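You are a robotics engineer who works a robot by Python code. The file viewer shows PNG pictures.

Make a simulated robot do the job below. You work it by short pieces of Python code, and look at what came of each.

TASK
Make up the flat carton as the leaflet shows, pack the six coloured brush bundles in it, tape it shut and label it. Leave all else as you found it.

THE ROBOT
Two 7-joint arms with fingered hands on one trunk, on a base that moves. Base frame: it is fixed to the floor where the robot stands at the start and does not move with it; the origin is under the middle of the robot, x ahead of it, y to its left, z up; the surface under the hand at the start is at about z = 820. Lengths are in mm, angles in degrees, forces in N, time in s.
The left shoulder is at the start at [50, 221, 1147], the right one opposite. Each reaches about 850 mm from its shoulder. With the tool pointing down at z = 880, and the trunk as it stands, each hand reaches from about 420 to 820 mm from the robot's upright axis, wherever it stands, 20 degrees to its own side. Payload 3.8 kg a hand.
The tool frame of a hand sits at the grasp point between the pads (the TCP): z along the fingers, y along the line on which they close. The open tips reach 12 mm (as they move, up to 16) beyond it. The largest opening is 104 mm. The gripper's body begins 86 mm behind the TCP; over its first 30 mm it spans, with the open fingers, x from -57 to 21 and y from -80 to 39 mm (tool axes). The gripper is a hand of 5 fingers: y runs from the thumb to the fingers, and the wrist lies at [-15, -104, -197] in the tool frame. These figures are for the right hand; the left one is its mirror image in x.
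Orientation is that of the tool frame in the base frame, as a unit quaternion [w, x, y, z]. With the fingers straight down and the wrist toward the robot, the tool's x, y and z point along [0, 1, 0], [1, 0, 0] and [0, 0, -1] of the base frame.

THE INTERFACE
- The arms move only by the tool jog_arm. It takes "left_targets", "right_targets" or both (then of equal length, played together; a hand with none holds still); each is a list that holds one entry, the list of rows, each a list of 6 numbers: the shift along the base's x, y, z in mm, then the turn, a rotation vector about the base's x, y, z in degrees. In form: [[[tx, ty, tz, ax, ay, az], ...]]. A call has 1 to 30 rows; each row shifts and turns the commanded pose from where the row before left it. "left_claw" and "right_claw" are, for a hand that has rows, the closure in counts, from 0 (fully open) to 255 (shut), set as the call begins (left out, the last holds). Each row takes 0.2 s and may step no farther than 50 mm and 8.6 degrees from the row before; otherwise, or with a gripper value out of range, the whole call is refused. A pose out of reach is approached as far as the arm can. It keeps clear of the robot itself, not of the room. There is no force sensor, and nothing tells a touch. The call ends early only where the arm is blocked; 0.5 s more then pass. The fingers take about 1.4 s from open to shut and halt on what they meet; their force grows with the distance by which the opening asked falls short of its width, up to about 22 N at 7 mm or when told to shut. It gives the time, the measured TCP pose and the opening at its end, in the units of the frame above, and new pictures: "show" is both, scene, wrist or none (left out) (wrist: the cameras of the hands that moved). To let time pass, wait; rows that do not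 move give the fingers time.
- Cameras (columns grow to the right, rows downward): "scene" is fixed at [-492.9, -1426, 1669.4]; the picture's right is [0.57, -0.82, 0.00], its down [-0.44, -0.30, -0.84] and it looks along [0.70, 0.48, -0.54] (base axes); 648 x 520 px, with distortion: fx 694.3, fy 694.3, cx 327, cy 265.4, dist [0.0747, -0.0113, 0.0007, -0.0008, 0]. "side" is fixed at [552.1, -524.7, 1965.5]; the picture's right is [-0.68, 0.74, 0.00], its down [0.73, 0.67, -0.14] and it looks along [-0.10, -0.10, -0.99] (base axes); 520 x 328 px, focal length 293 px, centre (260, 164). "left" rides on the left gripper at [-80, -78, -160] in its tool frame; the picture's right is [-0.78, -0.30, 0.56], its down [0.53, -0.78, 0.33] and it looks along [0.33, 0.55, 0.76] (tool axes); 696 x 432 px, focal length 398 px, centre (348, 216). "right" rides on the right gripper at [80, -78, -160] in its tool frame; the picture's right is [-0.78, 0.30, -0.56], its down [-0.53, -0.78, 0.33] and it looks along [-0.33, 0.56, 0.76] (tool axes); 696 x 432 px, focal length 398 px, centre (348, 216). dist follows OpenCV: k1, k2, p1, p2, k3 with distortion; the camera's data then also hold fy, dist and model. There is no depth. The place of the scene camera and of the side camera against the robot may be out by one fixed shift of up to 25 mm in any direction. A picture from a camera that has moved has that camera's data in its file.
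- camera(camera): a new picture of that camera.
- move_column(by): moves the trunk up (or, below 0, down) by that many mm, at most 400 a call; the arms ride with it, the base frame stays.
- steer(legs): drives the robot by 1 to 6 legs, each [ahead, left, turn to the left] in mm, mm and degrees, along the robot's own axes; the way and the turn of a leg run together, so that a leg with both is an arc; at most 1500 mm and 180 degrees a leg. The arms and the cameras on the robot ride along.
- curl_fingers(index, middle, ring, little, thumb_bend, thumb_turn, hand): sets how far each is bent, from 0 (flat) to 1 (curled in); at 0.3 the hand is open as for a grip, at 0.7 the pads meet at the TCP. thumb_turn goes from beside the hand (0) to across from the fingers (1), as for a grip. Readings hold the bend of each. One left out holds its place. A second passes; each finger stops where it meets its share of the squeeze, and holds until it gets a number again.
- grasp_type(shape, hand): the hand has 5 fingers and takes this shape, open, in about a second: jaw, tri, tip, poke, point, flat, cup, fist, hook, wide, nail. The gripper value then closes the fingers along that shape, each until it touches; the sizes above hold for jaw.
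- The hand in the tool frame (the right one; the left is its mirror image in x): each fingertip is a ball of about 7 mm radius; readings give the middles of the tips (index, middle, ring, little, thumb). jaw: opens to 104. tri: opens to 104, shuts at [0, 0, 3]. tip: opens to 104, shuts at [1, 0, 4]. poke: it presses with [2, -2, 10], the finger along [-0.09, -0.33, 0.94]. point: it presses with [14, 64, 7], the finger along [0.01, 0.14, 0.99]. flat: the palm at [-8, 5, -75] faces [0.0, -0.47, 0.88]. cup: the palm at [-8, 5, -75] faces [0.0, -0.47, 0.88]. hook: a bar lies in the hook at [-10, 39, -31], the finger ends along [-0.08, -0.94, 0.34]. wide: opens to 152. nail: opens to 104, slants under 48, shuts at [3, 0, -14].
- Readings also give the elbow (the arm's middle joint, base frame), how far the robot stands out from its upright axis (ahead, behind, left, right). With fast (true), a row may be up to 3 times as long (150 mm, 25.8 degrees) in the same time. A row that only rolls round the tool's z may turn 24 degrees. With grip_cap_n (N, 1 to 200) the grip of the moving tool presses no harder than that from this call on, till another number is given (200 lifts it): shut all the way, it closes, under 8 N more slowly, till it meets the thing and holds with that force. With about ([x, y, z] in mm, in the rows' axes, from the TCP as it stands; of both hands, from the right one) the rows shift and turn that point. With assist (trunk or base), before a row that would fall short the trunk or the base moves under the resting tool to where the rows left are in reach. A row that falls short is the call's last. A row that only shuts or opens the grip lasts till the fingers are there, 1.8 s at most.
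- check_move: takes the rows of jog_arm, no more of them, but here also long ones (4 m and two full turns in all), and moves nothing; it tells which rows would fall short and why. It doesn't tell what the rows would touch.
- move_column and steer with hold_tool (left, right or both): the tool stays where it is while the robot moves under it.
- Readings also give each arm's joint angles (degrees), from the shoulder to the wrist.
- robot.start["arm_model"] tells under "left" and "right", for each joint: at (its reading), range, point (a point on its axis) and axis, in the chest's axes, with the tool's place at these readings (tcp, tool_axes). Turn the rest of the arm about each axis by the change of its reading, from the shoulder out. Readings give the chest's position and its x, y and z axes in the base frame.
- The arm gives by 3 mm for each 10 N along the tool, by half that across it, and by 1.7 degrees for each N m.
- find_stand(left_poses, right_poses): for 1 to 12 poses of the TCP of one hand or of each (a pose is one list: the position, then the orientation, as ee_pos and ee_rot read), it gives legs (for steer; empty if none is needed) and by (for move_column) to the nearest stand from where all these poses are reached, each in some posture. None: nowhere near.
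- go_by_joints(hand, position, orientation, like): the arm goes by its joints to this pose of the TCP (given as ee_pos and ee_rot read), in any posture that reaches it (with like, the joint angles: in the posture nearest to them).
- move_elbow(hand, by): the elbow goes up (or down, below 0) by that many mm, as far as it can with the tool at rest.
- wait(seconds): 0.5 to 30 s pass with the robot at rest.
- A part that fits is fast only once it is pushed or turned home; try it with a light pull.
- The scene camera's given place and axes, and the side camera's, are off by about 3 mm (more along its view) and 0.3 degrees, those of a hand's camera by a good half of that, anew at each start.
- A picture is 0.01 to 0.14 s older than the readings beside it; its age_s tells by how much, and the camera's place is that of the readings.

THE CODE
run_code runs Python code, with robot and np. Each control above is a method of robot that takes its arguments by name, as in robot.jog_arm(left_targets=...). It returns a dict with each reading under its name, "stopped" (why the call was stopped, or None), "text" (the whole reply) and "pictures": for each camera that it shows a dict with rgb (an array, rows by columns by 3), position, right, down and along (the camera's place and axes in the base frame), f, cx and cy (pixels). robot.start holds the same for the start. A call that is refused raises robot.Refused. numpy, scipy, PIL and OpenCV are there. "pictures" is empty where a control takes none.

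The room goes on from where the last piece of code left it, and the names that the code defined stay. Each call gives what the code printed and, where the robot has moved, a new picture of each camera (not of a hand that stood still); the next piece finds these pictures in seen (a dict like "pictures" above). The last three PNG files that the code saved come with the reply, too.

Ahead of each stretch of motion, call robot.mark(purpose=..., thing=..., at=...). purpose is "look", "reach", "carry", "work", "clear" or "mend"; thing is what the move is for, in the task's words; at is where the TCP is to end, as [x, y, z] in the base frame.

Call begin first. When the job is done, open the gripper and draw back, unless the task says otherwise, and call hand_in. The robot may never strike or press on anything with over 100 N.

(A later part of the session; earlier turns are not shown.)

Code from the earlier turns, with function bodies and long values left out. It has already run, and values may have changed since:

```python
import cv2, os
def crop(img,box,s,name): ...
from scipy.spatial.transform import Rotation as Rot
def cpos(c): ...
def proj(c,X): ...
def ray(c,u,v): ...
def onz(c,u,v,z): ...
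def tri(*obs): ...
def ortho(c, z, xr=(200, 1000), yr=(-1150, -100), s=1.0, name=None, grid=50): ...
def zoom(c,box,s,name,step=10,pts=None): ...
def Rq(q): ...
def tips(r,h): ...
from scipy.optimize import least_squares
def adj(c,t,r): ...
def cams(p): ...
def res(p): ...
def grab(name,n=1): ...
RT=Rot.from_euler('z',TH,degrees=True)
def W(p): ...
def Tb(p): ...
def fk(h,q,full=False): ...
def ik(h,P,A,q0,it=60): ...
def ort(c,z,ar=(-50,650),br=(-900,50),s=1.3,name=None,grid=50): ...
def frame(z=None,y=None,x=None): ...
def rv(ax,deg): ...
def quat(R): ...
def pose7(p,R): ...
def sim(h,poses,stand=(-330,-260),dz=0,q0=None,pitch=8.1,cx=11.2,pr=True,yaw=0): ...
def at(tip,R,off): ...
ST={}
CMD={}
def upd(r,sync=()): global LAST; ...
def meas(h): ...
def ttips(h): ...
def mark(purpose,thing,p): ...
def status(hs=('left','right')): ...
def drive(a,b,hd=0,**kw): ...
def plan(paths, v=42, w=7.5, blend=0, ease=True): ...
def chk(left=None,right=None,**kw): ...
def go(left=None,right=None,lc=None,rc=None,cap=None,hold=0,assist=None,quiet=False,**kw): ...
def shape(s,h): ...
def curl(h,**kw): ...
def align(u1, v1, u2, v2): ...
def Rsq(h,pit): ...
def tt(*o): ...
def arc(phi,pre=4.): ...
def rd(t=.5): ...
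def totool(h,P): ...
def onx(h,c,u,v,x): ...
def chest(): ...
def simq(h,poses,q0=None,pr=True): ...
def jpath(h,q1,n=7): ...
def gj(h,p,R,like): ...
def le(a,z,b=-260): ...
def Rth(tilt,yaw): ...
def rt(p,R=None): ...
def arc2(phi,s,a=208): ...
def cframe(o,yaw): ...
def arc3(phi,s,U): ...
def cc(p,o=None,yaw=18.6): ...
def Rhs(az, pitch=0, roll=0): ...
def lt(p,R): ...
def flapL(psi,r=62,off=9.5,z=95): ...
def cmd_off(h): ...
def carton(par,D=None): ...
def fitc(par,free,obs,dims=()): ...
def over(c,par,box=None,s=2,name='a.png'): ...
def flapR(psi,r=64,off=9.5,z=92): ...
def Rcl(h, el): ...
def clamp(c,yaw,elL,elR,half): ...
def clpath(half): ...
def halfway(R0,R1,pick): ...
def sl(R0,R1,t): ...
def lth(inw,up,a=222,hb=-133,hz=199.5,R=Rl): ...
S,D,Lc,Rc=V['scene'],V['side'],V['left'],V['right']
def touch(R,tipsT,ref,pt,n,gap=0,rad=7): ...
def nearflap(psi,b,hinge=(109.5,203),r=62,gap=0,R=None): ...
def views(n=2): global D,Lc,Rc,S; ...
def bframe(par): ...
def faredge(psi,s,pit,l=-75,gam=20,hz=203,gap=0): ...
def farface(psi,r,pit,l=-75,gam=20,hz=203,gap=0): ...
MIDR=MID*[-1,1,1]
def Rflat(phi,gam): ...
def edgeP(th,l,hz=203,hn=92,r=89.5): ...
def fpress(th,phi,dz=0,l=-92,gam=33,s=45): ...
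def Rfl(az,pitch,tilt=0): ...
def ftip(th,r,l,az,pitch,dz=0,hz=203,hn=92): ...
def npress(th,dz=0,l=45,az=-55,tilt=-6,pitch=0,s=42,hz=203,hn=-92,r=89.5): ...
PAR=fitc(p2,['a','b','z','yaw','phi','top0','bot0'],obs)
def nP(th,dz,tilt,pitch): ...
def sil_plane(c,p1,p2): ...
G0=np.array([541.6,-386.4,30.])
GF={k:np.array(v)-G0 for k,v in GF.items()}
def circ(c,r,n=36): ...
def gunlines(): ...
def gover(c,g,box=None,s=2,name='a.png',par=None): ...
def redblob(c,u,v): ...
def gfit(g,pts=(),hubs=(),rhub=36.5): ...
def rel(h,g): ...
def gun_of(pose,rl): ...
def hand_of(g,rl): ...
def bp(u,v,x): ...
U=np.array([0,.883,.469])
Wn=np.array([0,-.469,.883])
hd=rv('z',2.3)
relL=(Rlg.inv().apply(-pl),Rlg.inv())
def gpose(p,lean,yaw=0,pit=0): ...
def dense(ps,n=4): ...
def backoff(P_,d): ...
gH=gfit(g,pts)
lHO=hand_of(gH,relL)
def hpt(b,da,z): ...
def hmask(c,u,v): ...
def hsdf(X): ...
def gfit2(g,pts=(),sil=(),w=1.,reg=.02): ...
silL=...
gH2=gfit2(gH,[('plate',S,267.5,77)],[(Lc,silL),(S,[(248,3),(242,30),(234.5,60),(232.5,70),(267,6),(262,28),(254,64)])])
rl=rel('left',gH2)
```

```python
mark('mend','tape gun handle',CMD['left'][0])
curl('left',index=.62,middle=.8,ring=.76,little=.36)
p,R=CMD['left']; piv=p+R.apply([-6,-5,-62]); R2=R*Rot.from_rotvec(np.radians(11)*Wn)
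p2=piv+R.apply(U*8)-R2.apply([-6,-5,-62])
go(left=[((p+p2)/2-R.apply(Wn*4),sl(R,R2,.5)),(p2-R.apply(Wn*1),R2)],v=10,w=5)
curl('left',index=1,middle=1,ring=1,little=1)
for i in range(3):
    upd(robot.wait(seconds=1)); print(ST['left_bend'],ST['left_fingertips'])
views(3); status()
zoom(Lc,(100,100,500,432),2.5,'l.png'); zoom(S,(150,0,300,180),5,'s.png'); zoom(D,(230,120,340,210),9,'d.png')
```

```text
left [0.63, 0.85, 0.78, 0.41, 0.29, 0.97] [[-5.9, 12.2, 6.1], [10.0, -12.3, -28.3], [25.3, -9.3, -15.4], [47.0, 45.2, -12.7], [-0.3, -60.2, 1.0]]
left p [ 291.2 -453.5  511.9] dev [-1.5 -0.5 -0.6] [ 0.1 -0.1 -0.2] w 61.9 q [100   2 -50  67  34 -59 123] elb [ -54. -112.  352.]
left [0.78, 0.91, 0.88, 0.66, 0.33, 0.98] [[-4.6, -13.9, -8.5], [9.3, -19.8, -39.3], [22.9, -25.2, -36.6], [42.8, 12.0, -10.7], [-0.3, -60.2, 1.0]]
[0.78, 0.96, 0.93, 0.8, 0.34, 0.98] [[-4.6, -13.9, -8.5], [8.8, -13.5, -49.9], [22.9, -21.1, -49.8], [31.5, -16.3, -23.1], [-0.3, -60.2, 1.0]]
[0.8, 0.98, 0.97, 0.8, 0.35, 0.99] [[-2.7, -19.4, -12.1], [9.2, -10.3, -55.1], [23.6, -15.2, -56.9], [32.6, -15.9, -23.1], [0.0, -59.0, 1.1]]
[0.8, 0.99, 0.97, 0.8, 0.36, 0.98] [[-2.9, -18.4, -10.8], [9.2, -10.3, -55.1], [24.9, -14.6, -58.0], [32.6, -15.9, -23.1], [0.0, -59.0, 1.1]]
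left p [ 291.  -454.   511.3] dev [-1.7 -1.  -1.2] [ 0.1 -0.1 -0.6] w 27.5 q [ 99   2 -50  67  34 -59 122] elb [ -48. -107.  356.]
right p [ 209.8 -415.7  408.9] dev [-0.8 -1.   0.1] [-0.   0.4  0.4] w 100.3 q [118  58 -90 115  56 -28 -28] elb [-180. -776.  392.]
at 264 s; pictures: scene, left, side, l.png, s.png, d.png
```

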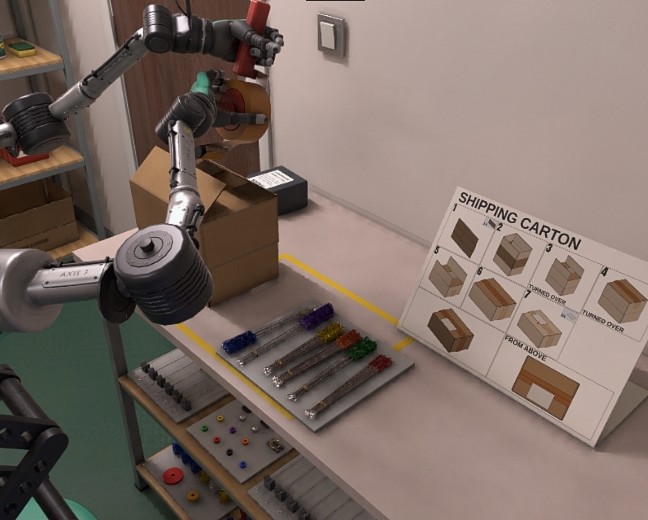

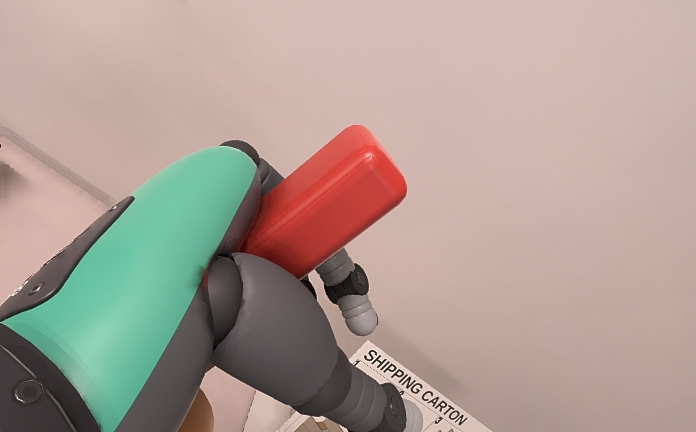

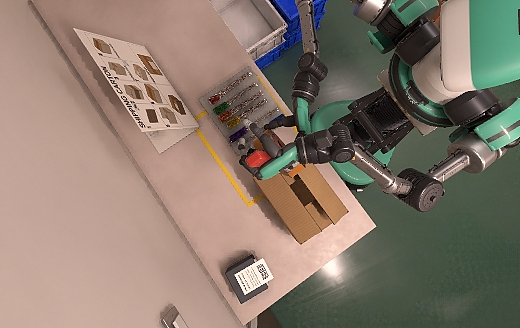

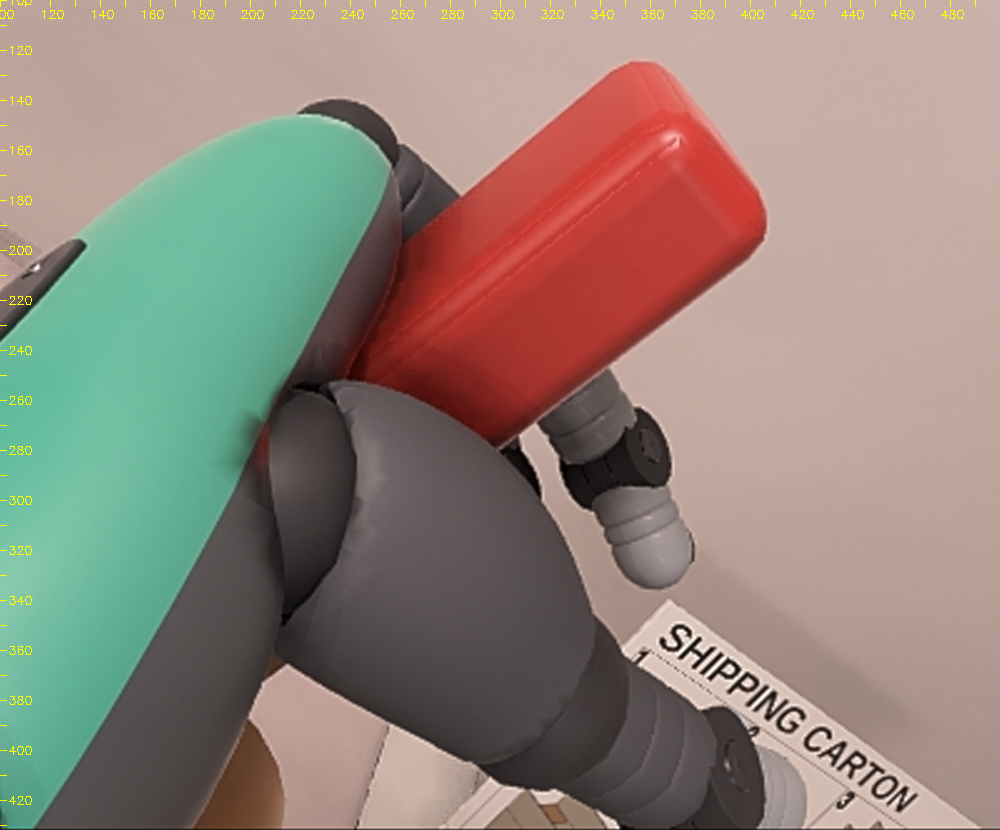

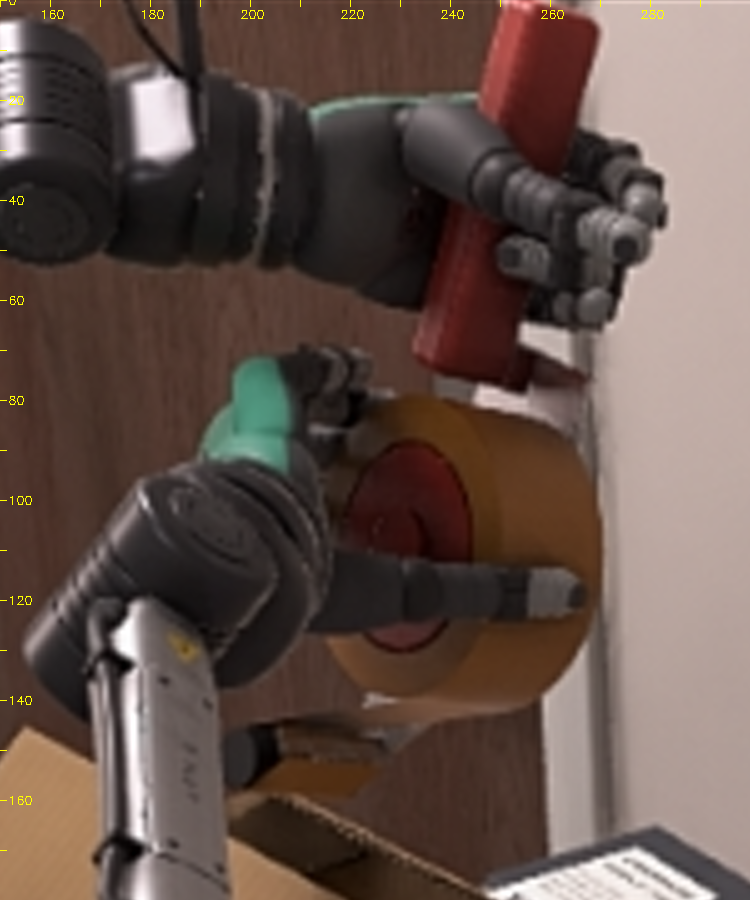

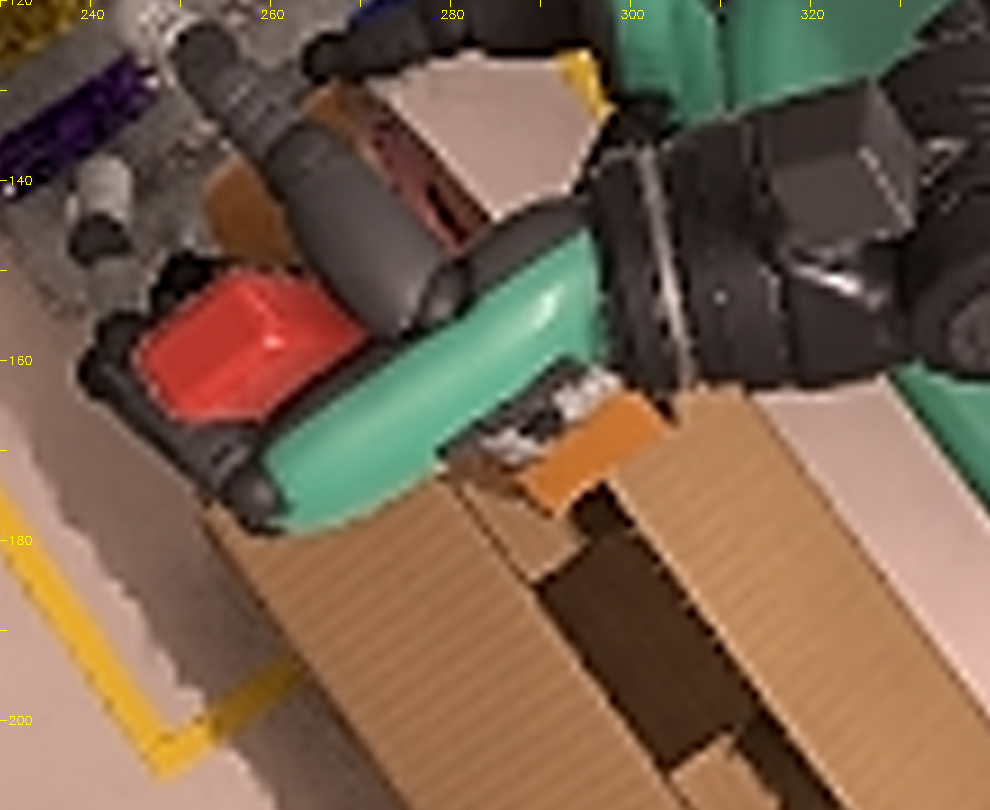

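```python
curl('left',thumb_bend=.9)
upd(robot.wait(seconds=1)); print(ST['left_bend'],ST['left_fingertips'])
LgB=grab('left',2); RgI=grab('right',2)
mark('clear','tape gun',CMD['right'][0])
go(right=[CMD['right']],rc=25,hold=3)
print(ST['right_bend'],ST['right_fingertips']); print(ST['left_bend'],ST['left_fingertips'])
views(3); status()
zoom(LgB,(100,100,500,432),2,'a.png'); zoom(Lc,(100,100,500,432),2,'l.png'); zoom(S,(150,0,300,180),5,'s.png')
```

```text
left [0.8, 0.98, 0.97, 0.8, 0.51, 0.99] [[-2.5, -19.2, -10.9], [9.7, -8.9, -55.2], [24.4, -14.4, -58.4], [32.6, -15.9, -23.1], [-1.9, -42.3, 2.9]]
[0.8, 0.98, 0.97, 0.8, 0.52, 0.99] [[-2.5, -19.2, -10.9], [9.7, -8.9, -55.2], [24.4, -14.4, -58.4], [32.6, -15.9, -23.1], [-1.9, -42.3, 2.9]]
right p [ 210.  -415.9  409. ] dev [-0.6 -1.2  0.2] [-0.   0.3  0.4] w 138.3 q [118  58 -91 115  56 -28 -29] elb [-179. -772.  394.]
[0.2, 0.2, 0.19, 0.07, 0.0, 1.0] [[6.4, 75.1, -7.8], [-11.2, 76.2, -7.1], [-27.1, 75.1, -10.2], [-43.6, 72.4, -32.3], [1.0, -75.6, -7.7]]
[0.8, 0.99, 0.98, 0.8, 0.52, 0.99] [[-2.5, -19.2, -10.9], [9.4, -9.4, -55.4], [23.9, -14.4, -59.1], [32.6, -15.9, -23.1], [-1.9, -42.3, 2.9]]
left p [ 290.4 -454.1  512.5] dev [-2.3 -1.1  0. ] [-0.3 -0.7 -0.1] w 11.9 q [ 99   2 -50  67  33 -59 124] elb [ -52. -108.  354.]
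right p [ 210.  -415.9  409. ] dev [-0.6 -1.2  0.2] [-0.   0.3  0.4] w 138.3 q [118  58 -91 115  56 -28 -29] elb [-179. -772.  394.]
at 269 s; pictures: scene, right, left, side, a.png, l.png, s.png
```

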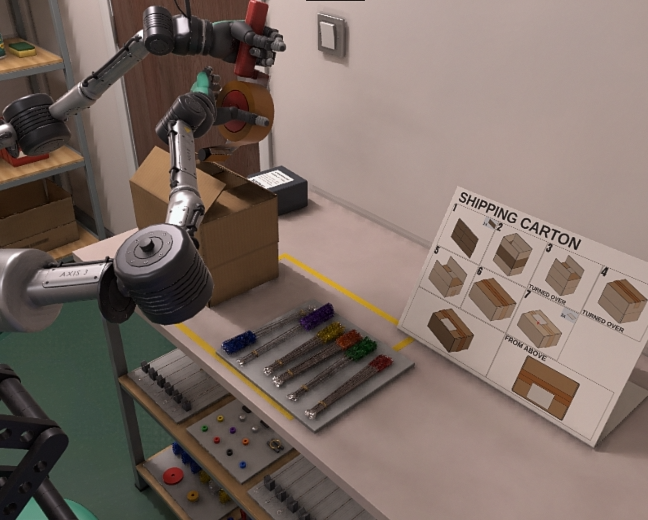

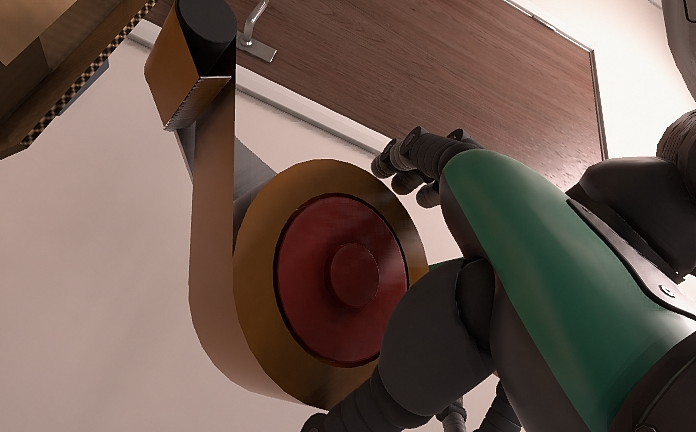

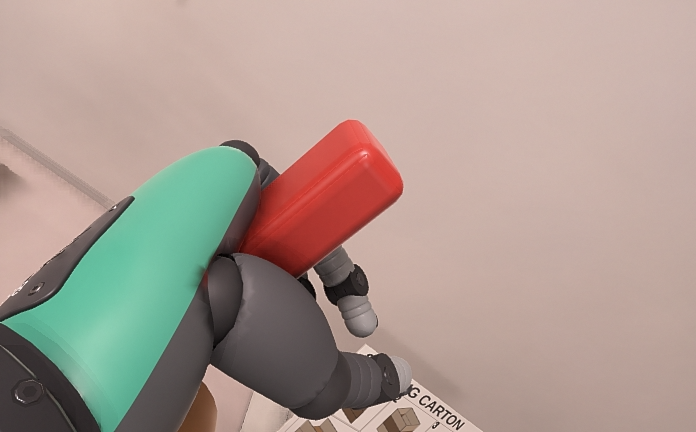

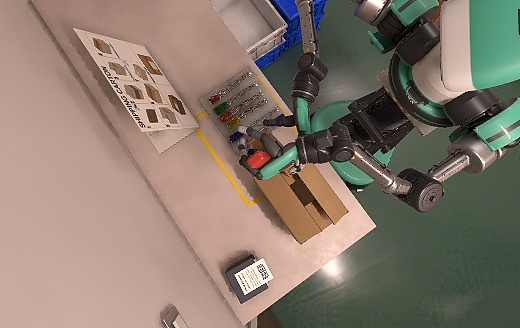

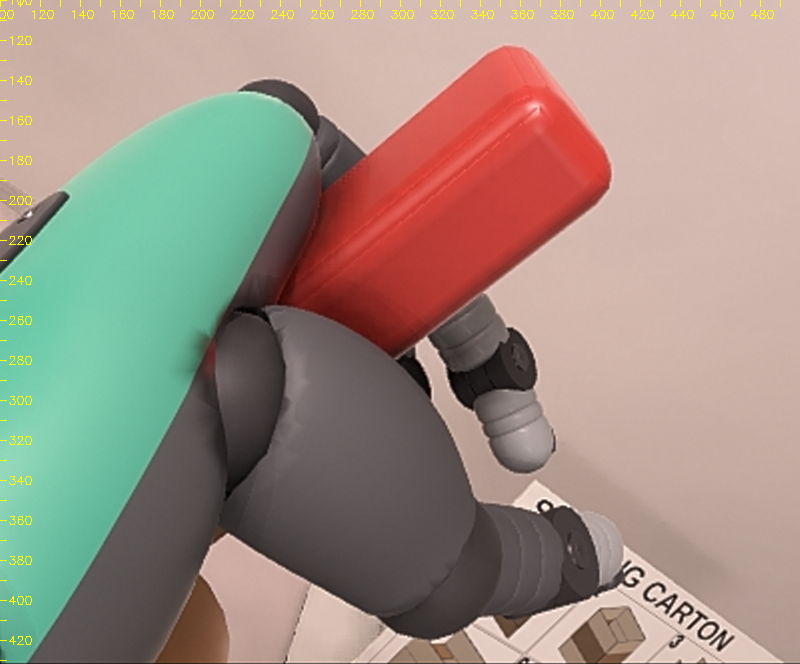

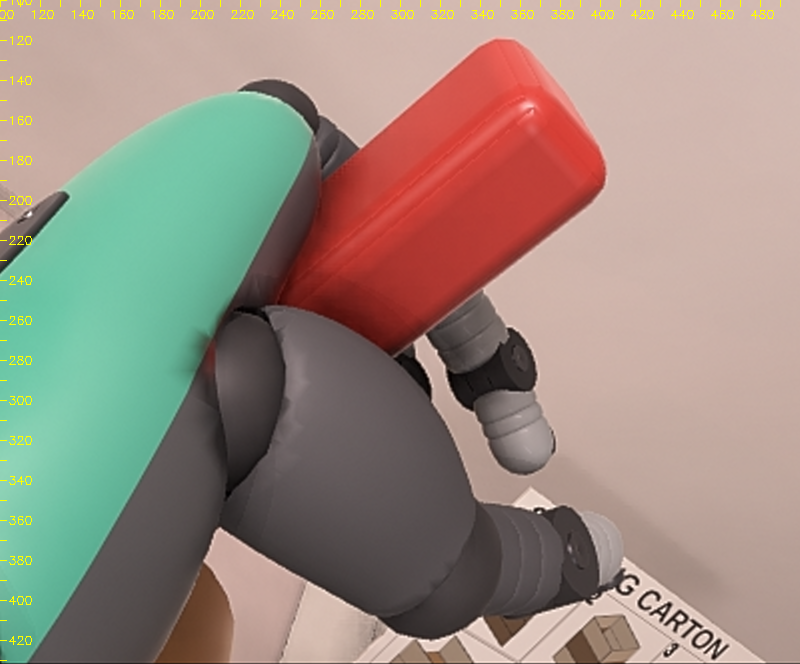

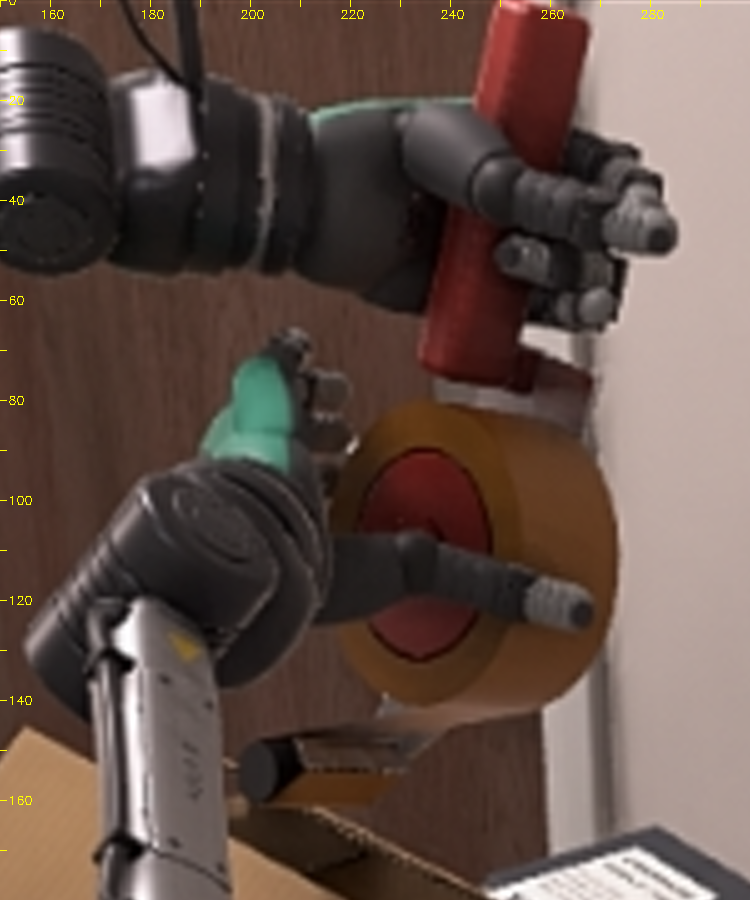

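```python
views(4)
zoom(Rc,(120,0,440,330),3.2,'r.png'); zoom(Lc,(220,100,440,300),4.5,'l.png'); zoom(S,(90,120,300,320),4.5,'s.png')
```

```text
at 269 s; pictures: r.png, l.png, s.png
```

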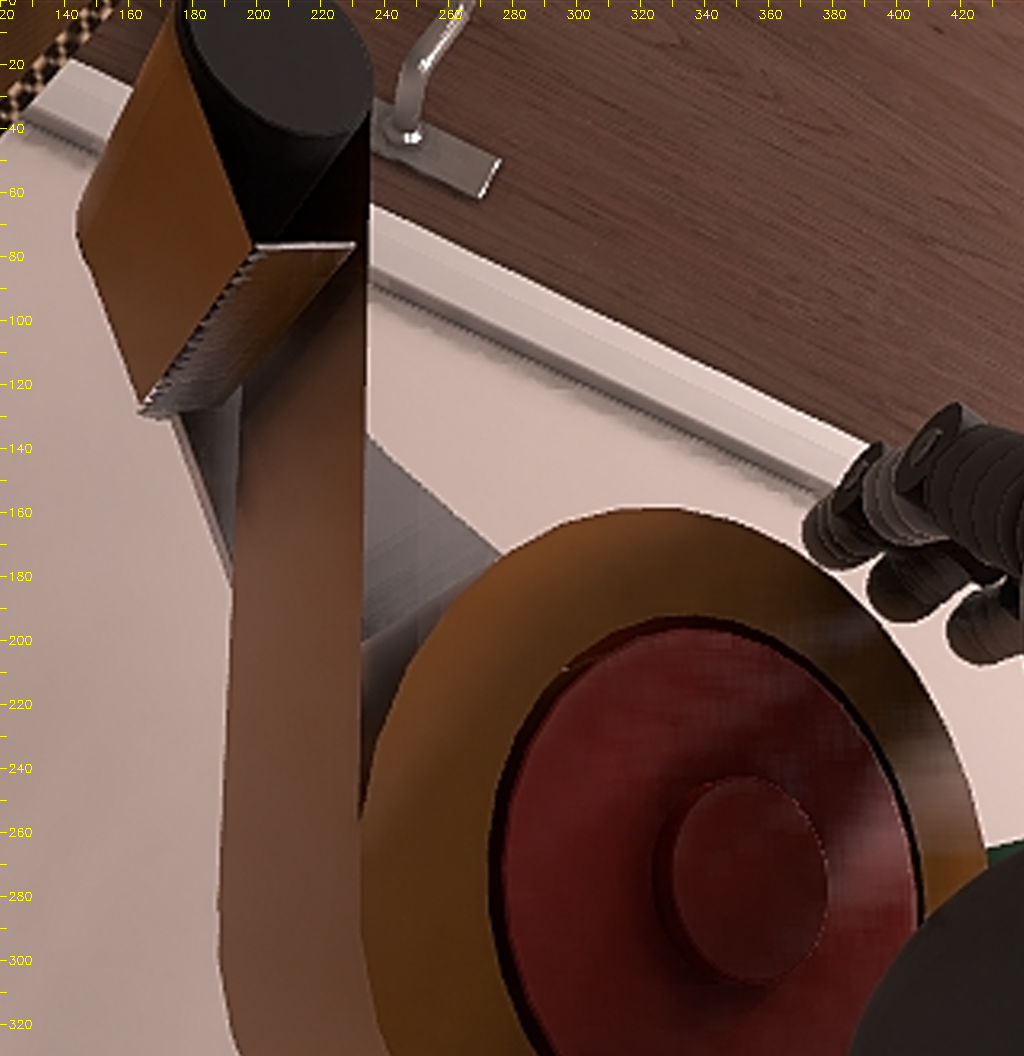

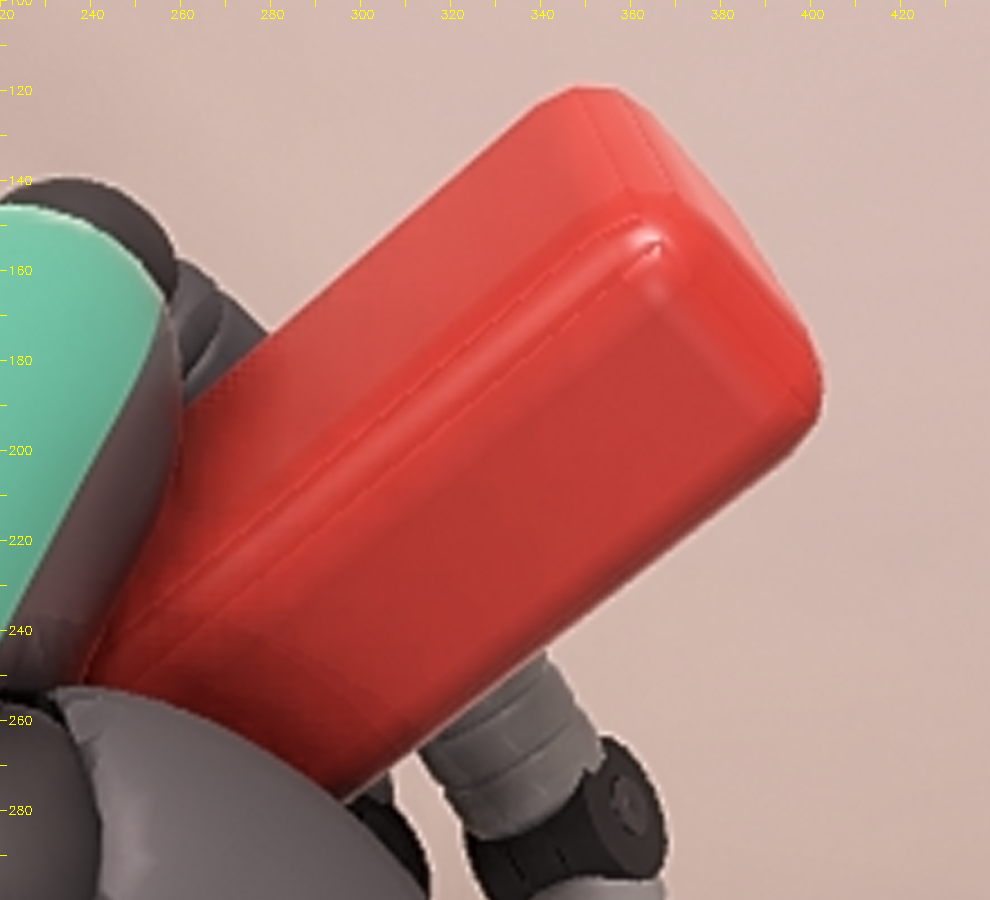

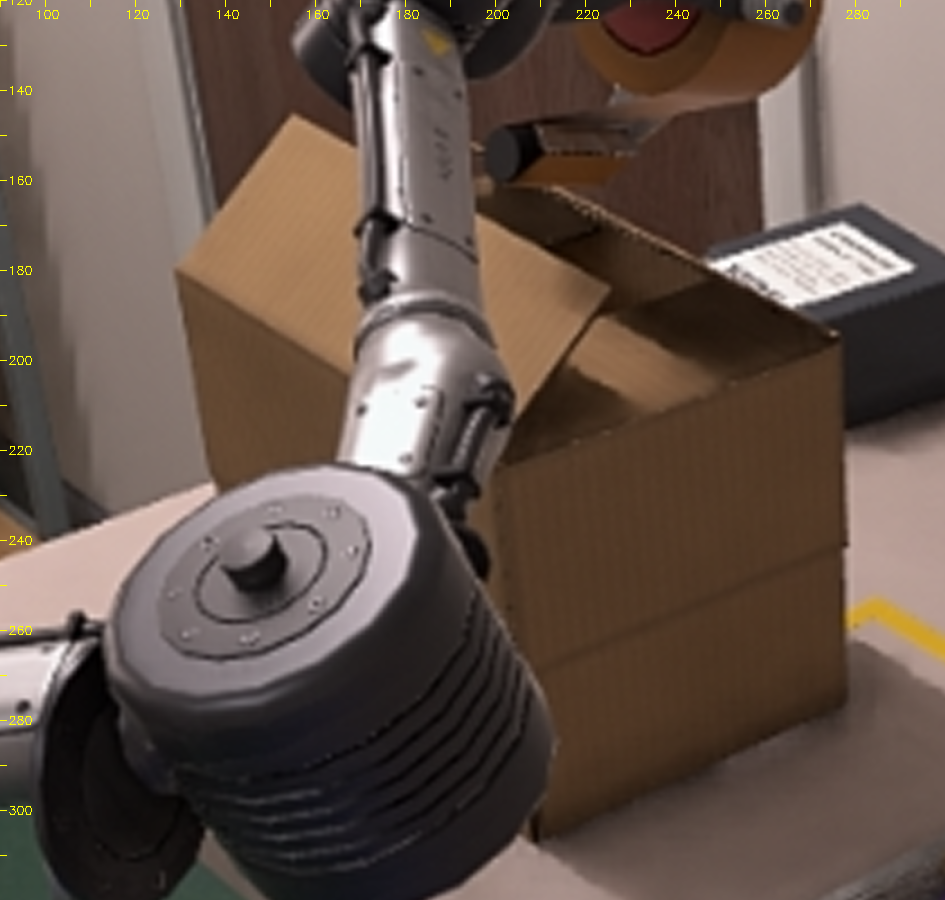

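```python
def hsil(c,umin=283):
    m=hmask(c,340,190); ct=max(cv2.findContours(m,cv2.RETR_EXTERNAL,cv2.CHAIN_APPROX_NONE)[0],key=len)[:,0,:].astype(float)
    ct=ct[(ct[:,0]>umin)&(ct[:,0]-ct[:,1]>35)]; cen=ct.mean(0); return ct[::6]
pts=[('btop',Rc,199.5,77),('broot',Rc,230,76.5),('bbot',Rc,163,129),('knob',Rc,354.5,275),('roller',Rc,207,15),('roller',S,202.5,154.5),('plate',S,268.5,76)]
gL=gfit2(gH2,pts,[(Lc,hsil(Lc))],w=.4)
relL1=rel('left',gL); HSIL0=hsil(Lc)
for b in(-570,-607,-640): print(b,(relL1[0]+relL1[1].apply(hpt(b,0,31))).round(1))
print(np.degrees((relL1[1]*relL[1].inv()).as_rotvec()), gL[0])
gover(Rc,gL,(120,0,440,330),2.5,'r.png'); gover(Lc,gL,(220,100,440,300),3.5,'l.png')
obs=[('bot0Oc',S,129,180),('bot0O',S,155,145.5),('bot0B',S,225.5,183.5),('top0Rc',S,276,194.5),('rgt1R',S,278,275),('bot1B',S,209,307),('bot0Bc',S,202,222)]
zoom(D,(240,130,370,260),7,'d.png')
```

```text
rms 0.76
-570 [ 53.3 -10.4 -71.5]
-607 [ 16.8  -4.8 -69.7]
-640 [-15.8   0.1 -68.1]
[-0.6  2.8 -8.7] [ 175.7 -350.9  302.6]
at 269 s; pictures: r.png, l.png, d.png
```

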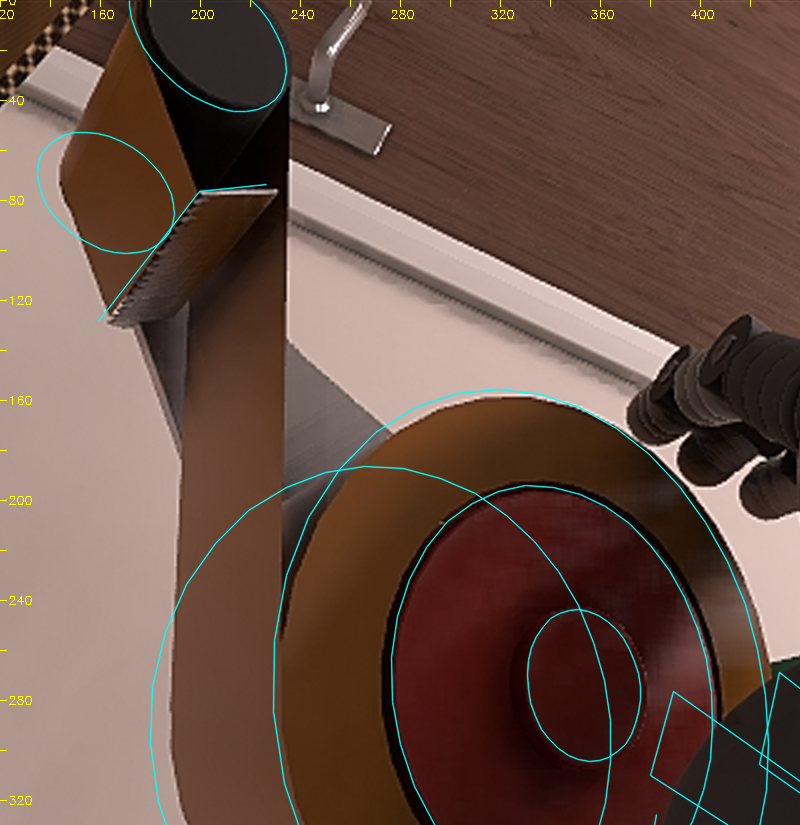

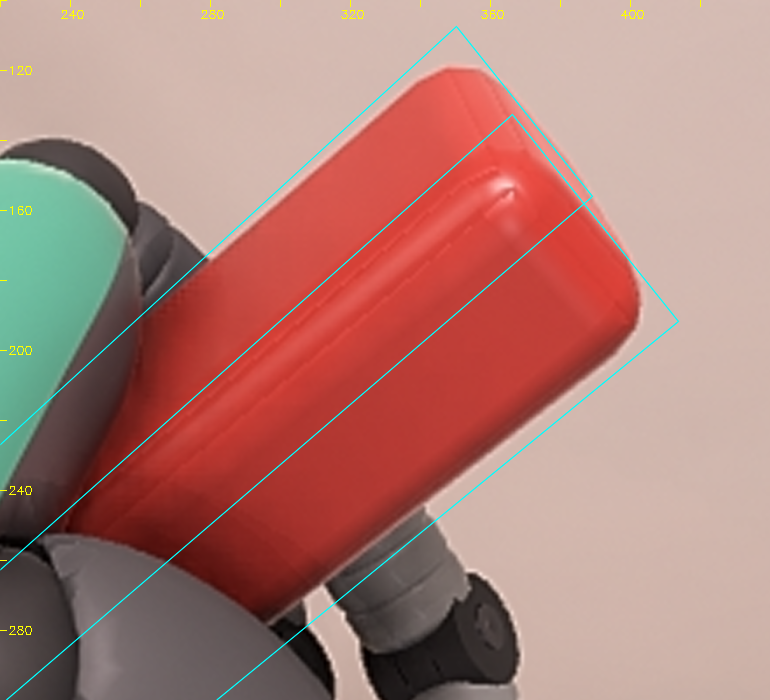

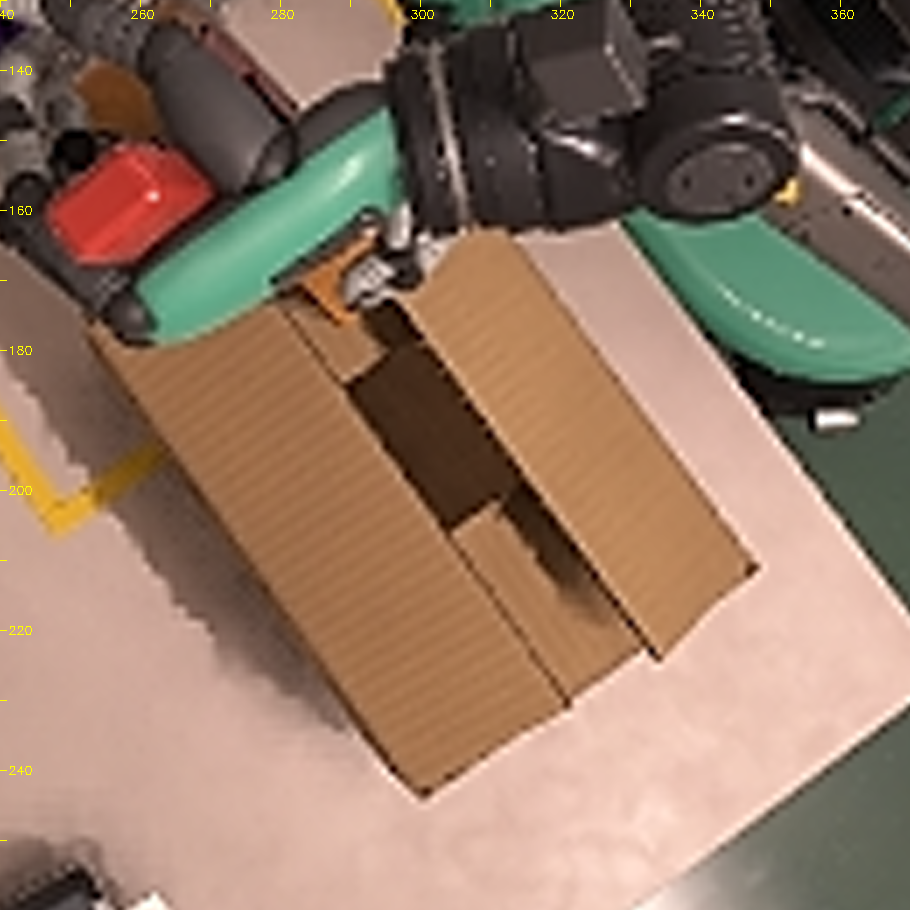

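```python
gR=gfit(gL,pts[:5],[]); print('Rc only',gR[0],np.degrees(gL[1].inv().apply((gR[1]*gL[1].inv()).as_rotvec())), 'hend',gR[0]+gR[1].apply(GF['hend']),gL[0]+gL[1].apply(GF['hend']))
gQ=gfit2(gL,[],[(Lc,hsil(Lc))],reg=.003); print('Lc only',gQ[0],np.degrees(gL[1].inv().apply((gQ[1]*gL[1].inv()).as_rotvec())),gQ[0]+gQ[1].apply(GF['hend']))
gover(Rc,gR,(120,0,440,330),2.5,'r.png'); gover(Lc,gQ,(220,100,440,300),3.5,'l.png')
obs+=[('top0Tc',D,300.5,243.7),('top0T',D,321.5,231),('bot0O',D,334,224.3),('bot0Oc',D,348,211),('top0Rc',D,252.5,176.5)]
p2=dict(PAR); p2.update(top0=50,bot0=47)
PAR=fitc(p2,['a','b','z','yaw','phi','top0','bot0'],obs); Rb,BP,BI=bframe(PAR)
P,_=carton(PAR)
for k in ['top0R','top0T','bot0O','bot0B']: print(k,BI(P[k]).round())
```

```text
rms 0.36
Rc only [ 175.8 -350.1  303.8] [-0.7 -1.4 -0.6] hend [ 275.4 -398.5  580.1] [ 278.4 -396.3  578.2]
rms 0.12
Lc only [ 167.2 -336.8  307.9] [ 1.   8.5 -2.2] [ 270.  -393.4  581.3]
{'a': 192.4, 'b': -275.0, 'z': 145.8, 'yaw': 0.4, 'phi': 88.5, 'top0': 54.5, 'bot0': 50.9} {} res [3.0, 1.0, 4.0, 2.0, 3.0, 4.0, 4.0, 1.0, 3.0, 3.0, 2.0, 1.0]
top0R [  19. -132.  255.]
top0T [ 19. 127. 255.]
bot0O [-22. 132. 259.]
bot0B [ -22. -127.  259.]
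at 269 s; pictures: r.png, l.png
```

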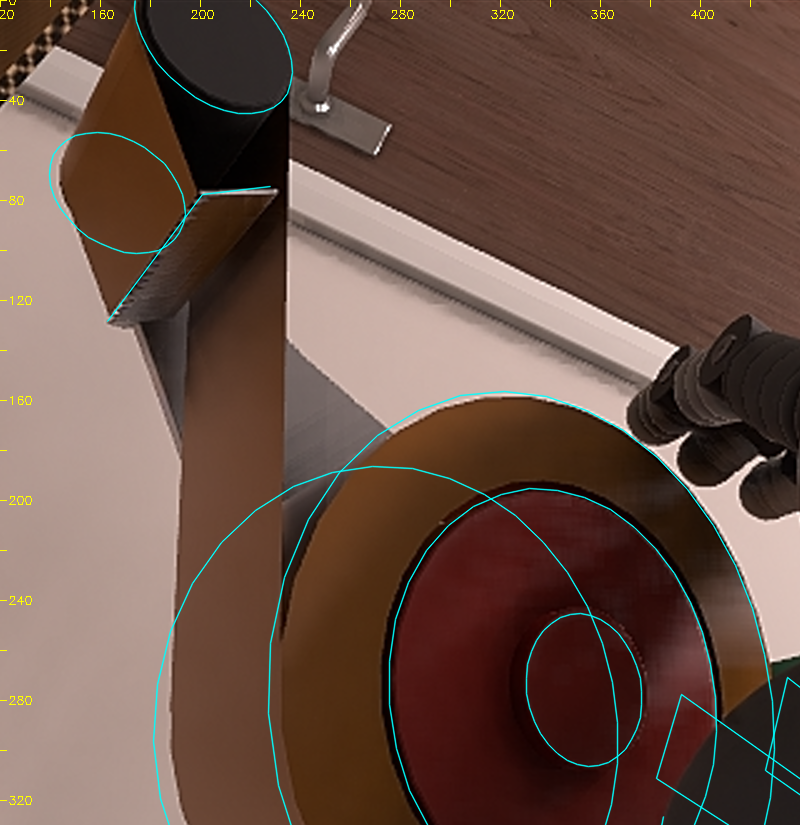

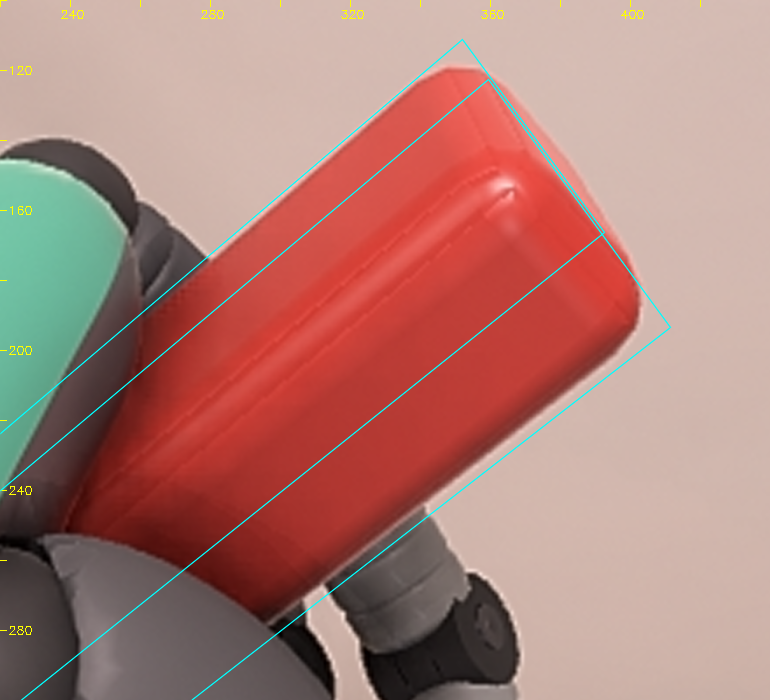

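```python
relL1=rel('left',gR)
def LG(l,z,lean,n=0): return hand_of((BP(n,l,z),Rb*gpose([0,0,0],lean)[1]),relL1)
def RH_(n,l,z,az,pitch): R=Rfl(az,pitch); return (at(BP(n,l,z),R,MIDR),R)
pR,RR_=CMD['right']
A_=backoff(CMD['right'],75); B_=RH_(-70,10,305,25,8)
Rp=[A_,((A_[0]+B_[0])/2+[-25,0,0],sl(A_[1],B_[1],.5)),B_]
Rp2=[RH_(42,62,288,25,3),RH_(42,62,262,25,3),RH_(40,62,206,25,11)]
Lp=[LG(-150,300,-5),LG(-178,250,-10),LG(-172,160,-12)]
print('right'); qs=simq('right',dense([CMD['right']]+Rp+Rp2,1))
print('left'); simq('left',Lp)
for q in Rp: print('tips',np.array([q[0]+q[1].apply(t) for t in ST['right_fingertips']]).round()[[1,4]].tolist(),'cam',(q[0]+q[1].apply([80,-78,-160])).round())
chk(right=Rp+Rp2)
chk(left=[CMD['left']]*6+Lp,right=Rp+Rp2+[Rp2[-1]]*3)
```

```text
right
r [ 137. -413.  425.] q [107  64 -71 128  56 -41 -28] err 0 0 elb [-195. -791.  359.] wr [ -56. -515.  473.]
r [  65. -352.  330.] q [ 97  52 -68 142  37 -68  29] err 0 0 elb [-145. -755.  333.] wr [-122. -438.  418.]
r [  42. -291.  236.] q [ 83  39 -71 139  28 -81  69] err 0 0 elb [-106. -703.  272.] wr [-120. -385.  358.]
r [ 159. -236.  212.] q [ 81  27 -75 113  17 -64  66] err 0 0 elb [ -82. -649.  255.] wr [ -12. -334.  318.]
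r [ 159. -236.  186.] q [ 78  27 -76 113  13 -63  67] err 0 0 elb [ -87. -650.  240.] wr [ -12. -334.  292.]
r [ 149. -240.  141.] q [ 77  27 -78 111  19 -64  64] err 0 0 elb [ -88. -648.  233.] wr [  -8. -331.  273.]
left
l [ 228. -531.  535.] q [ 90  -7 -48  76   5 -53 128] err 0 0 elb [ -54. -155.  308.] wr [  50. -399.  502.]
l [ 228. -579.  474.] q [ 88 -11 -54  71  -1 -51 130] err 0 0 elb [ -62. -180.  293.] wr [  51. -445.  454.]
l [ 228. -581.  380.] q [ 74 -11 -54  76 -12 -47 130] err 0 0 elb [ -78. -176.  225.] wr [  51. -446.  364.]
tips [[136.0, -338.0, 443.0], [127.0, -488.0, 419.0]] cam [ -39. -481.  375.]
tips [[96.0, -299.0, 376.0], [27.0, -411.0, 300.0]] cam [-130. -360.  347.]
tips [[104.0, -274.0, 279.0], [-21.0, -321.0, 206.0]] cam [-124. -282.  338.]
19 rows: every row is in reach
right fingertips at the last pose, as now bent (base frame): [[470.0, -384.0, 1002.0], [476.0, -400.0, 1002.0], [478.0, -416.0, 1004.0], [470.0, -435.0, 1023.0], [339.0, -420.0, 936.0]]
26 rows: every row is in reach
left fingertips at the last pose, as now bent (base frame): [[393.0, -747.0, 1200.0], [394.0, -700.0, 1195.0], [391.0, -696.0, 1180.0], [399.0, -730.0, 1167.0], [375.0, -766.0, 1193.0]]
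right fingertips at the last pose, as now bent (base frame): [[471.0, -384.0, 1003.0], [476.0, -400.0, 1002.0], [478.0, -416.0, 1005.0], [470.0, -436.0, 1023.0], [340.0, -420.0, 936.0]]
at 269 s; pictures: scene, side
```

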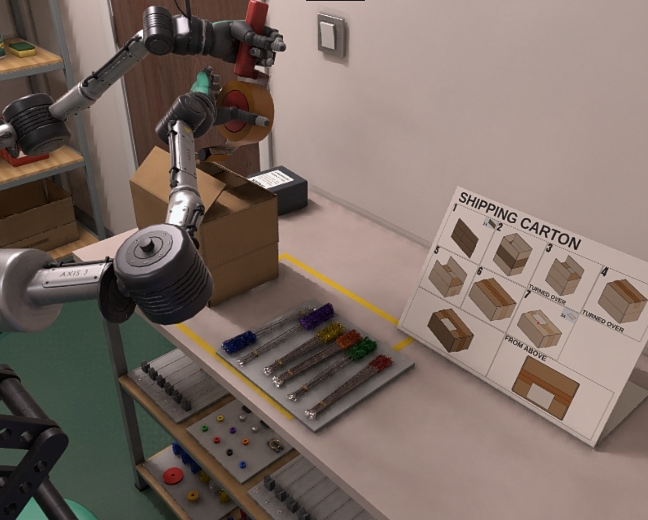

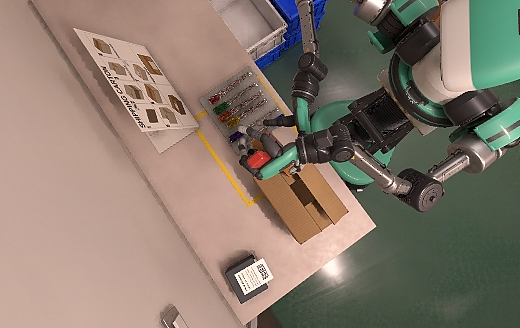

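```python
B_=RH_(-48,22,308,25,10)
Rp=[A_,((A_[0]+B_[0])/2+[-8,0,0],sl(A_[1],B_[1],.5)),B_]
L1_=LG(-165,290,-8); L0_=CMD['left']
mark('reach','bottom flaps of the carton',B_[0])
go(left=[L0_,((L0_[0]*.7+L1_[0]*.3),sl(L0_[1],L1_[1],.3)),L1_],right=Rp,blend=1,v=36,w=7)
shape('flat','right')
views(2); gover(Rc,gun_of(meas('left'),relL1),None,1.5,'r.png',par=PAR); gover(S,gun_of(meas('left'),relL1),(100,0,340,320),3.5,'s.png',par=PAR)
print(ST['left_bend']); print(np.abs(hsil(Lc).mean(0)-HSIL0.mean(0)))
```

```text
left p [ 228.1 -560.4  518.5] dev [-0.2 -2.1 -0.2] [-0.2 -0.2 -0.2] w 11.9 q [104  -2 -69  72  13 -50 145] elb [ -54. -135.  372.]
right p [  60.6 -281.3  243.8] dev [-1.3 -1.   1.8] [ 0.1 -0.3 -0.1] w 138.3 q [ 98  38 -81 134  35 -75  75] elb [ -99. -700.  334.]
right flat [0.03, 0.01, 0.02, 0.05, 0.33, 0.14] [[11.9, 94.4, -22.4], [-11.1, 105.2, -19.5], [-31.9, 94.4, -20.9], [-53.2, 72.6, -31.4], [51.5, 50.3, -45.2]]
[0.8, 0.99, 0.98, 0.8, 0.52, 0.99]
[0.6 1.5]
at 274 s; pictures: scene, right, left, side, r.png, s.png
```

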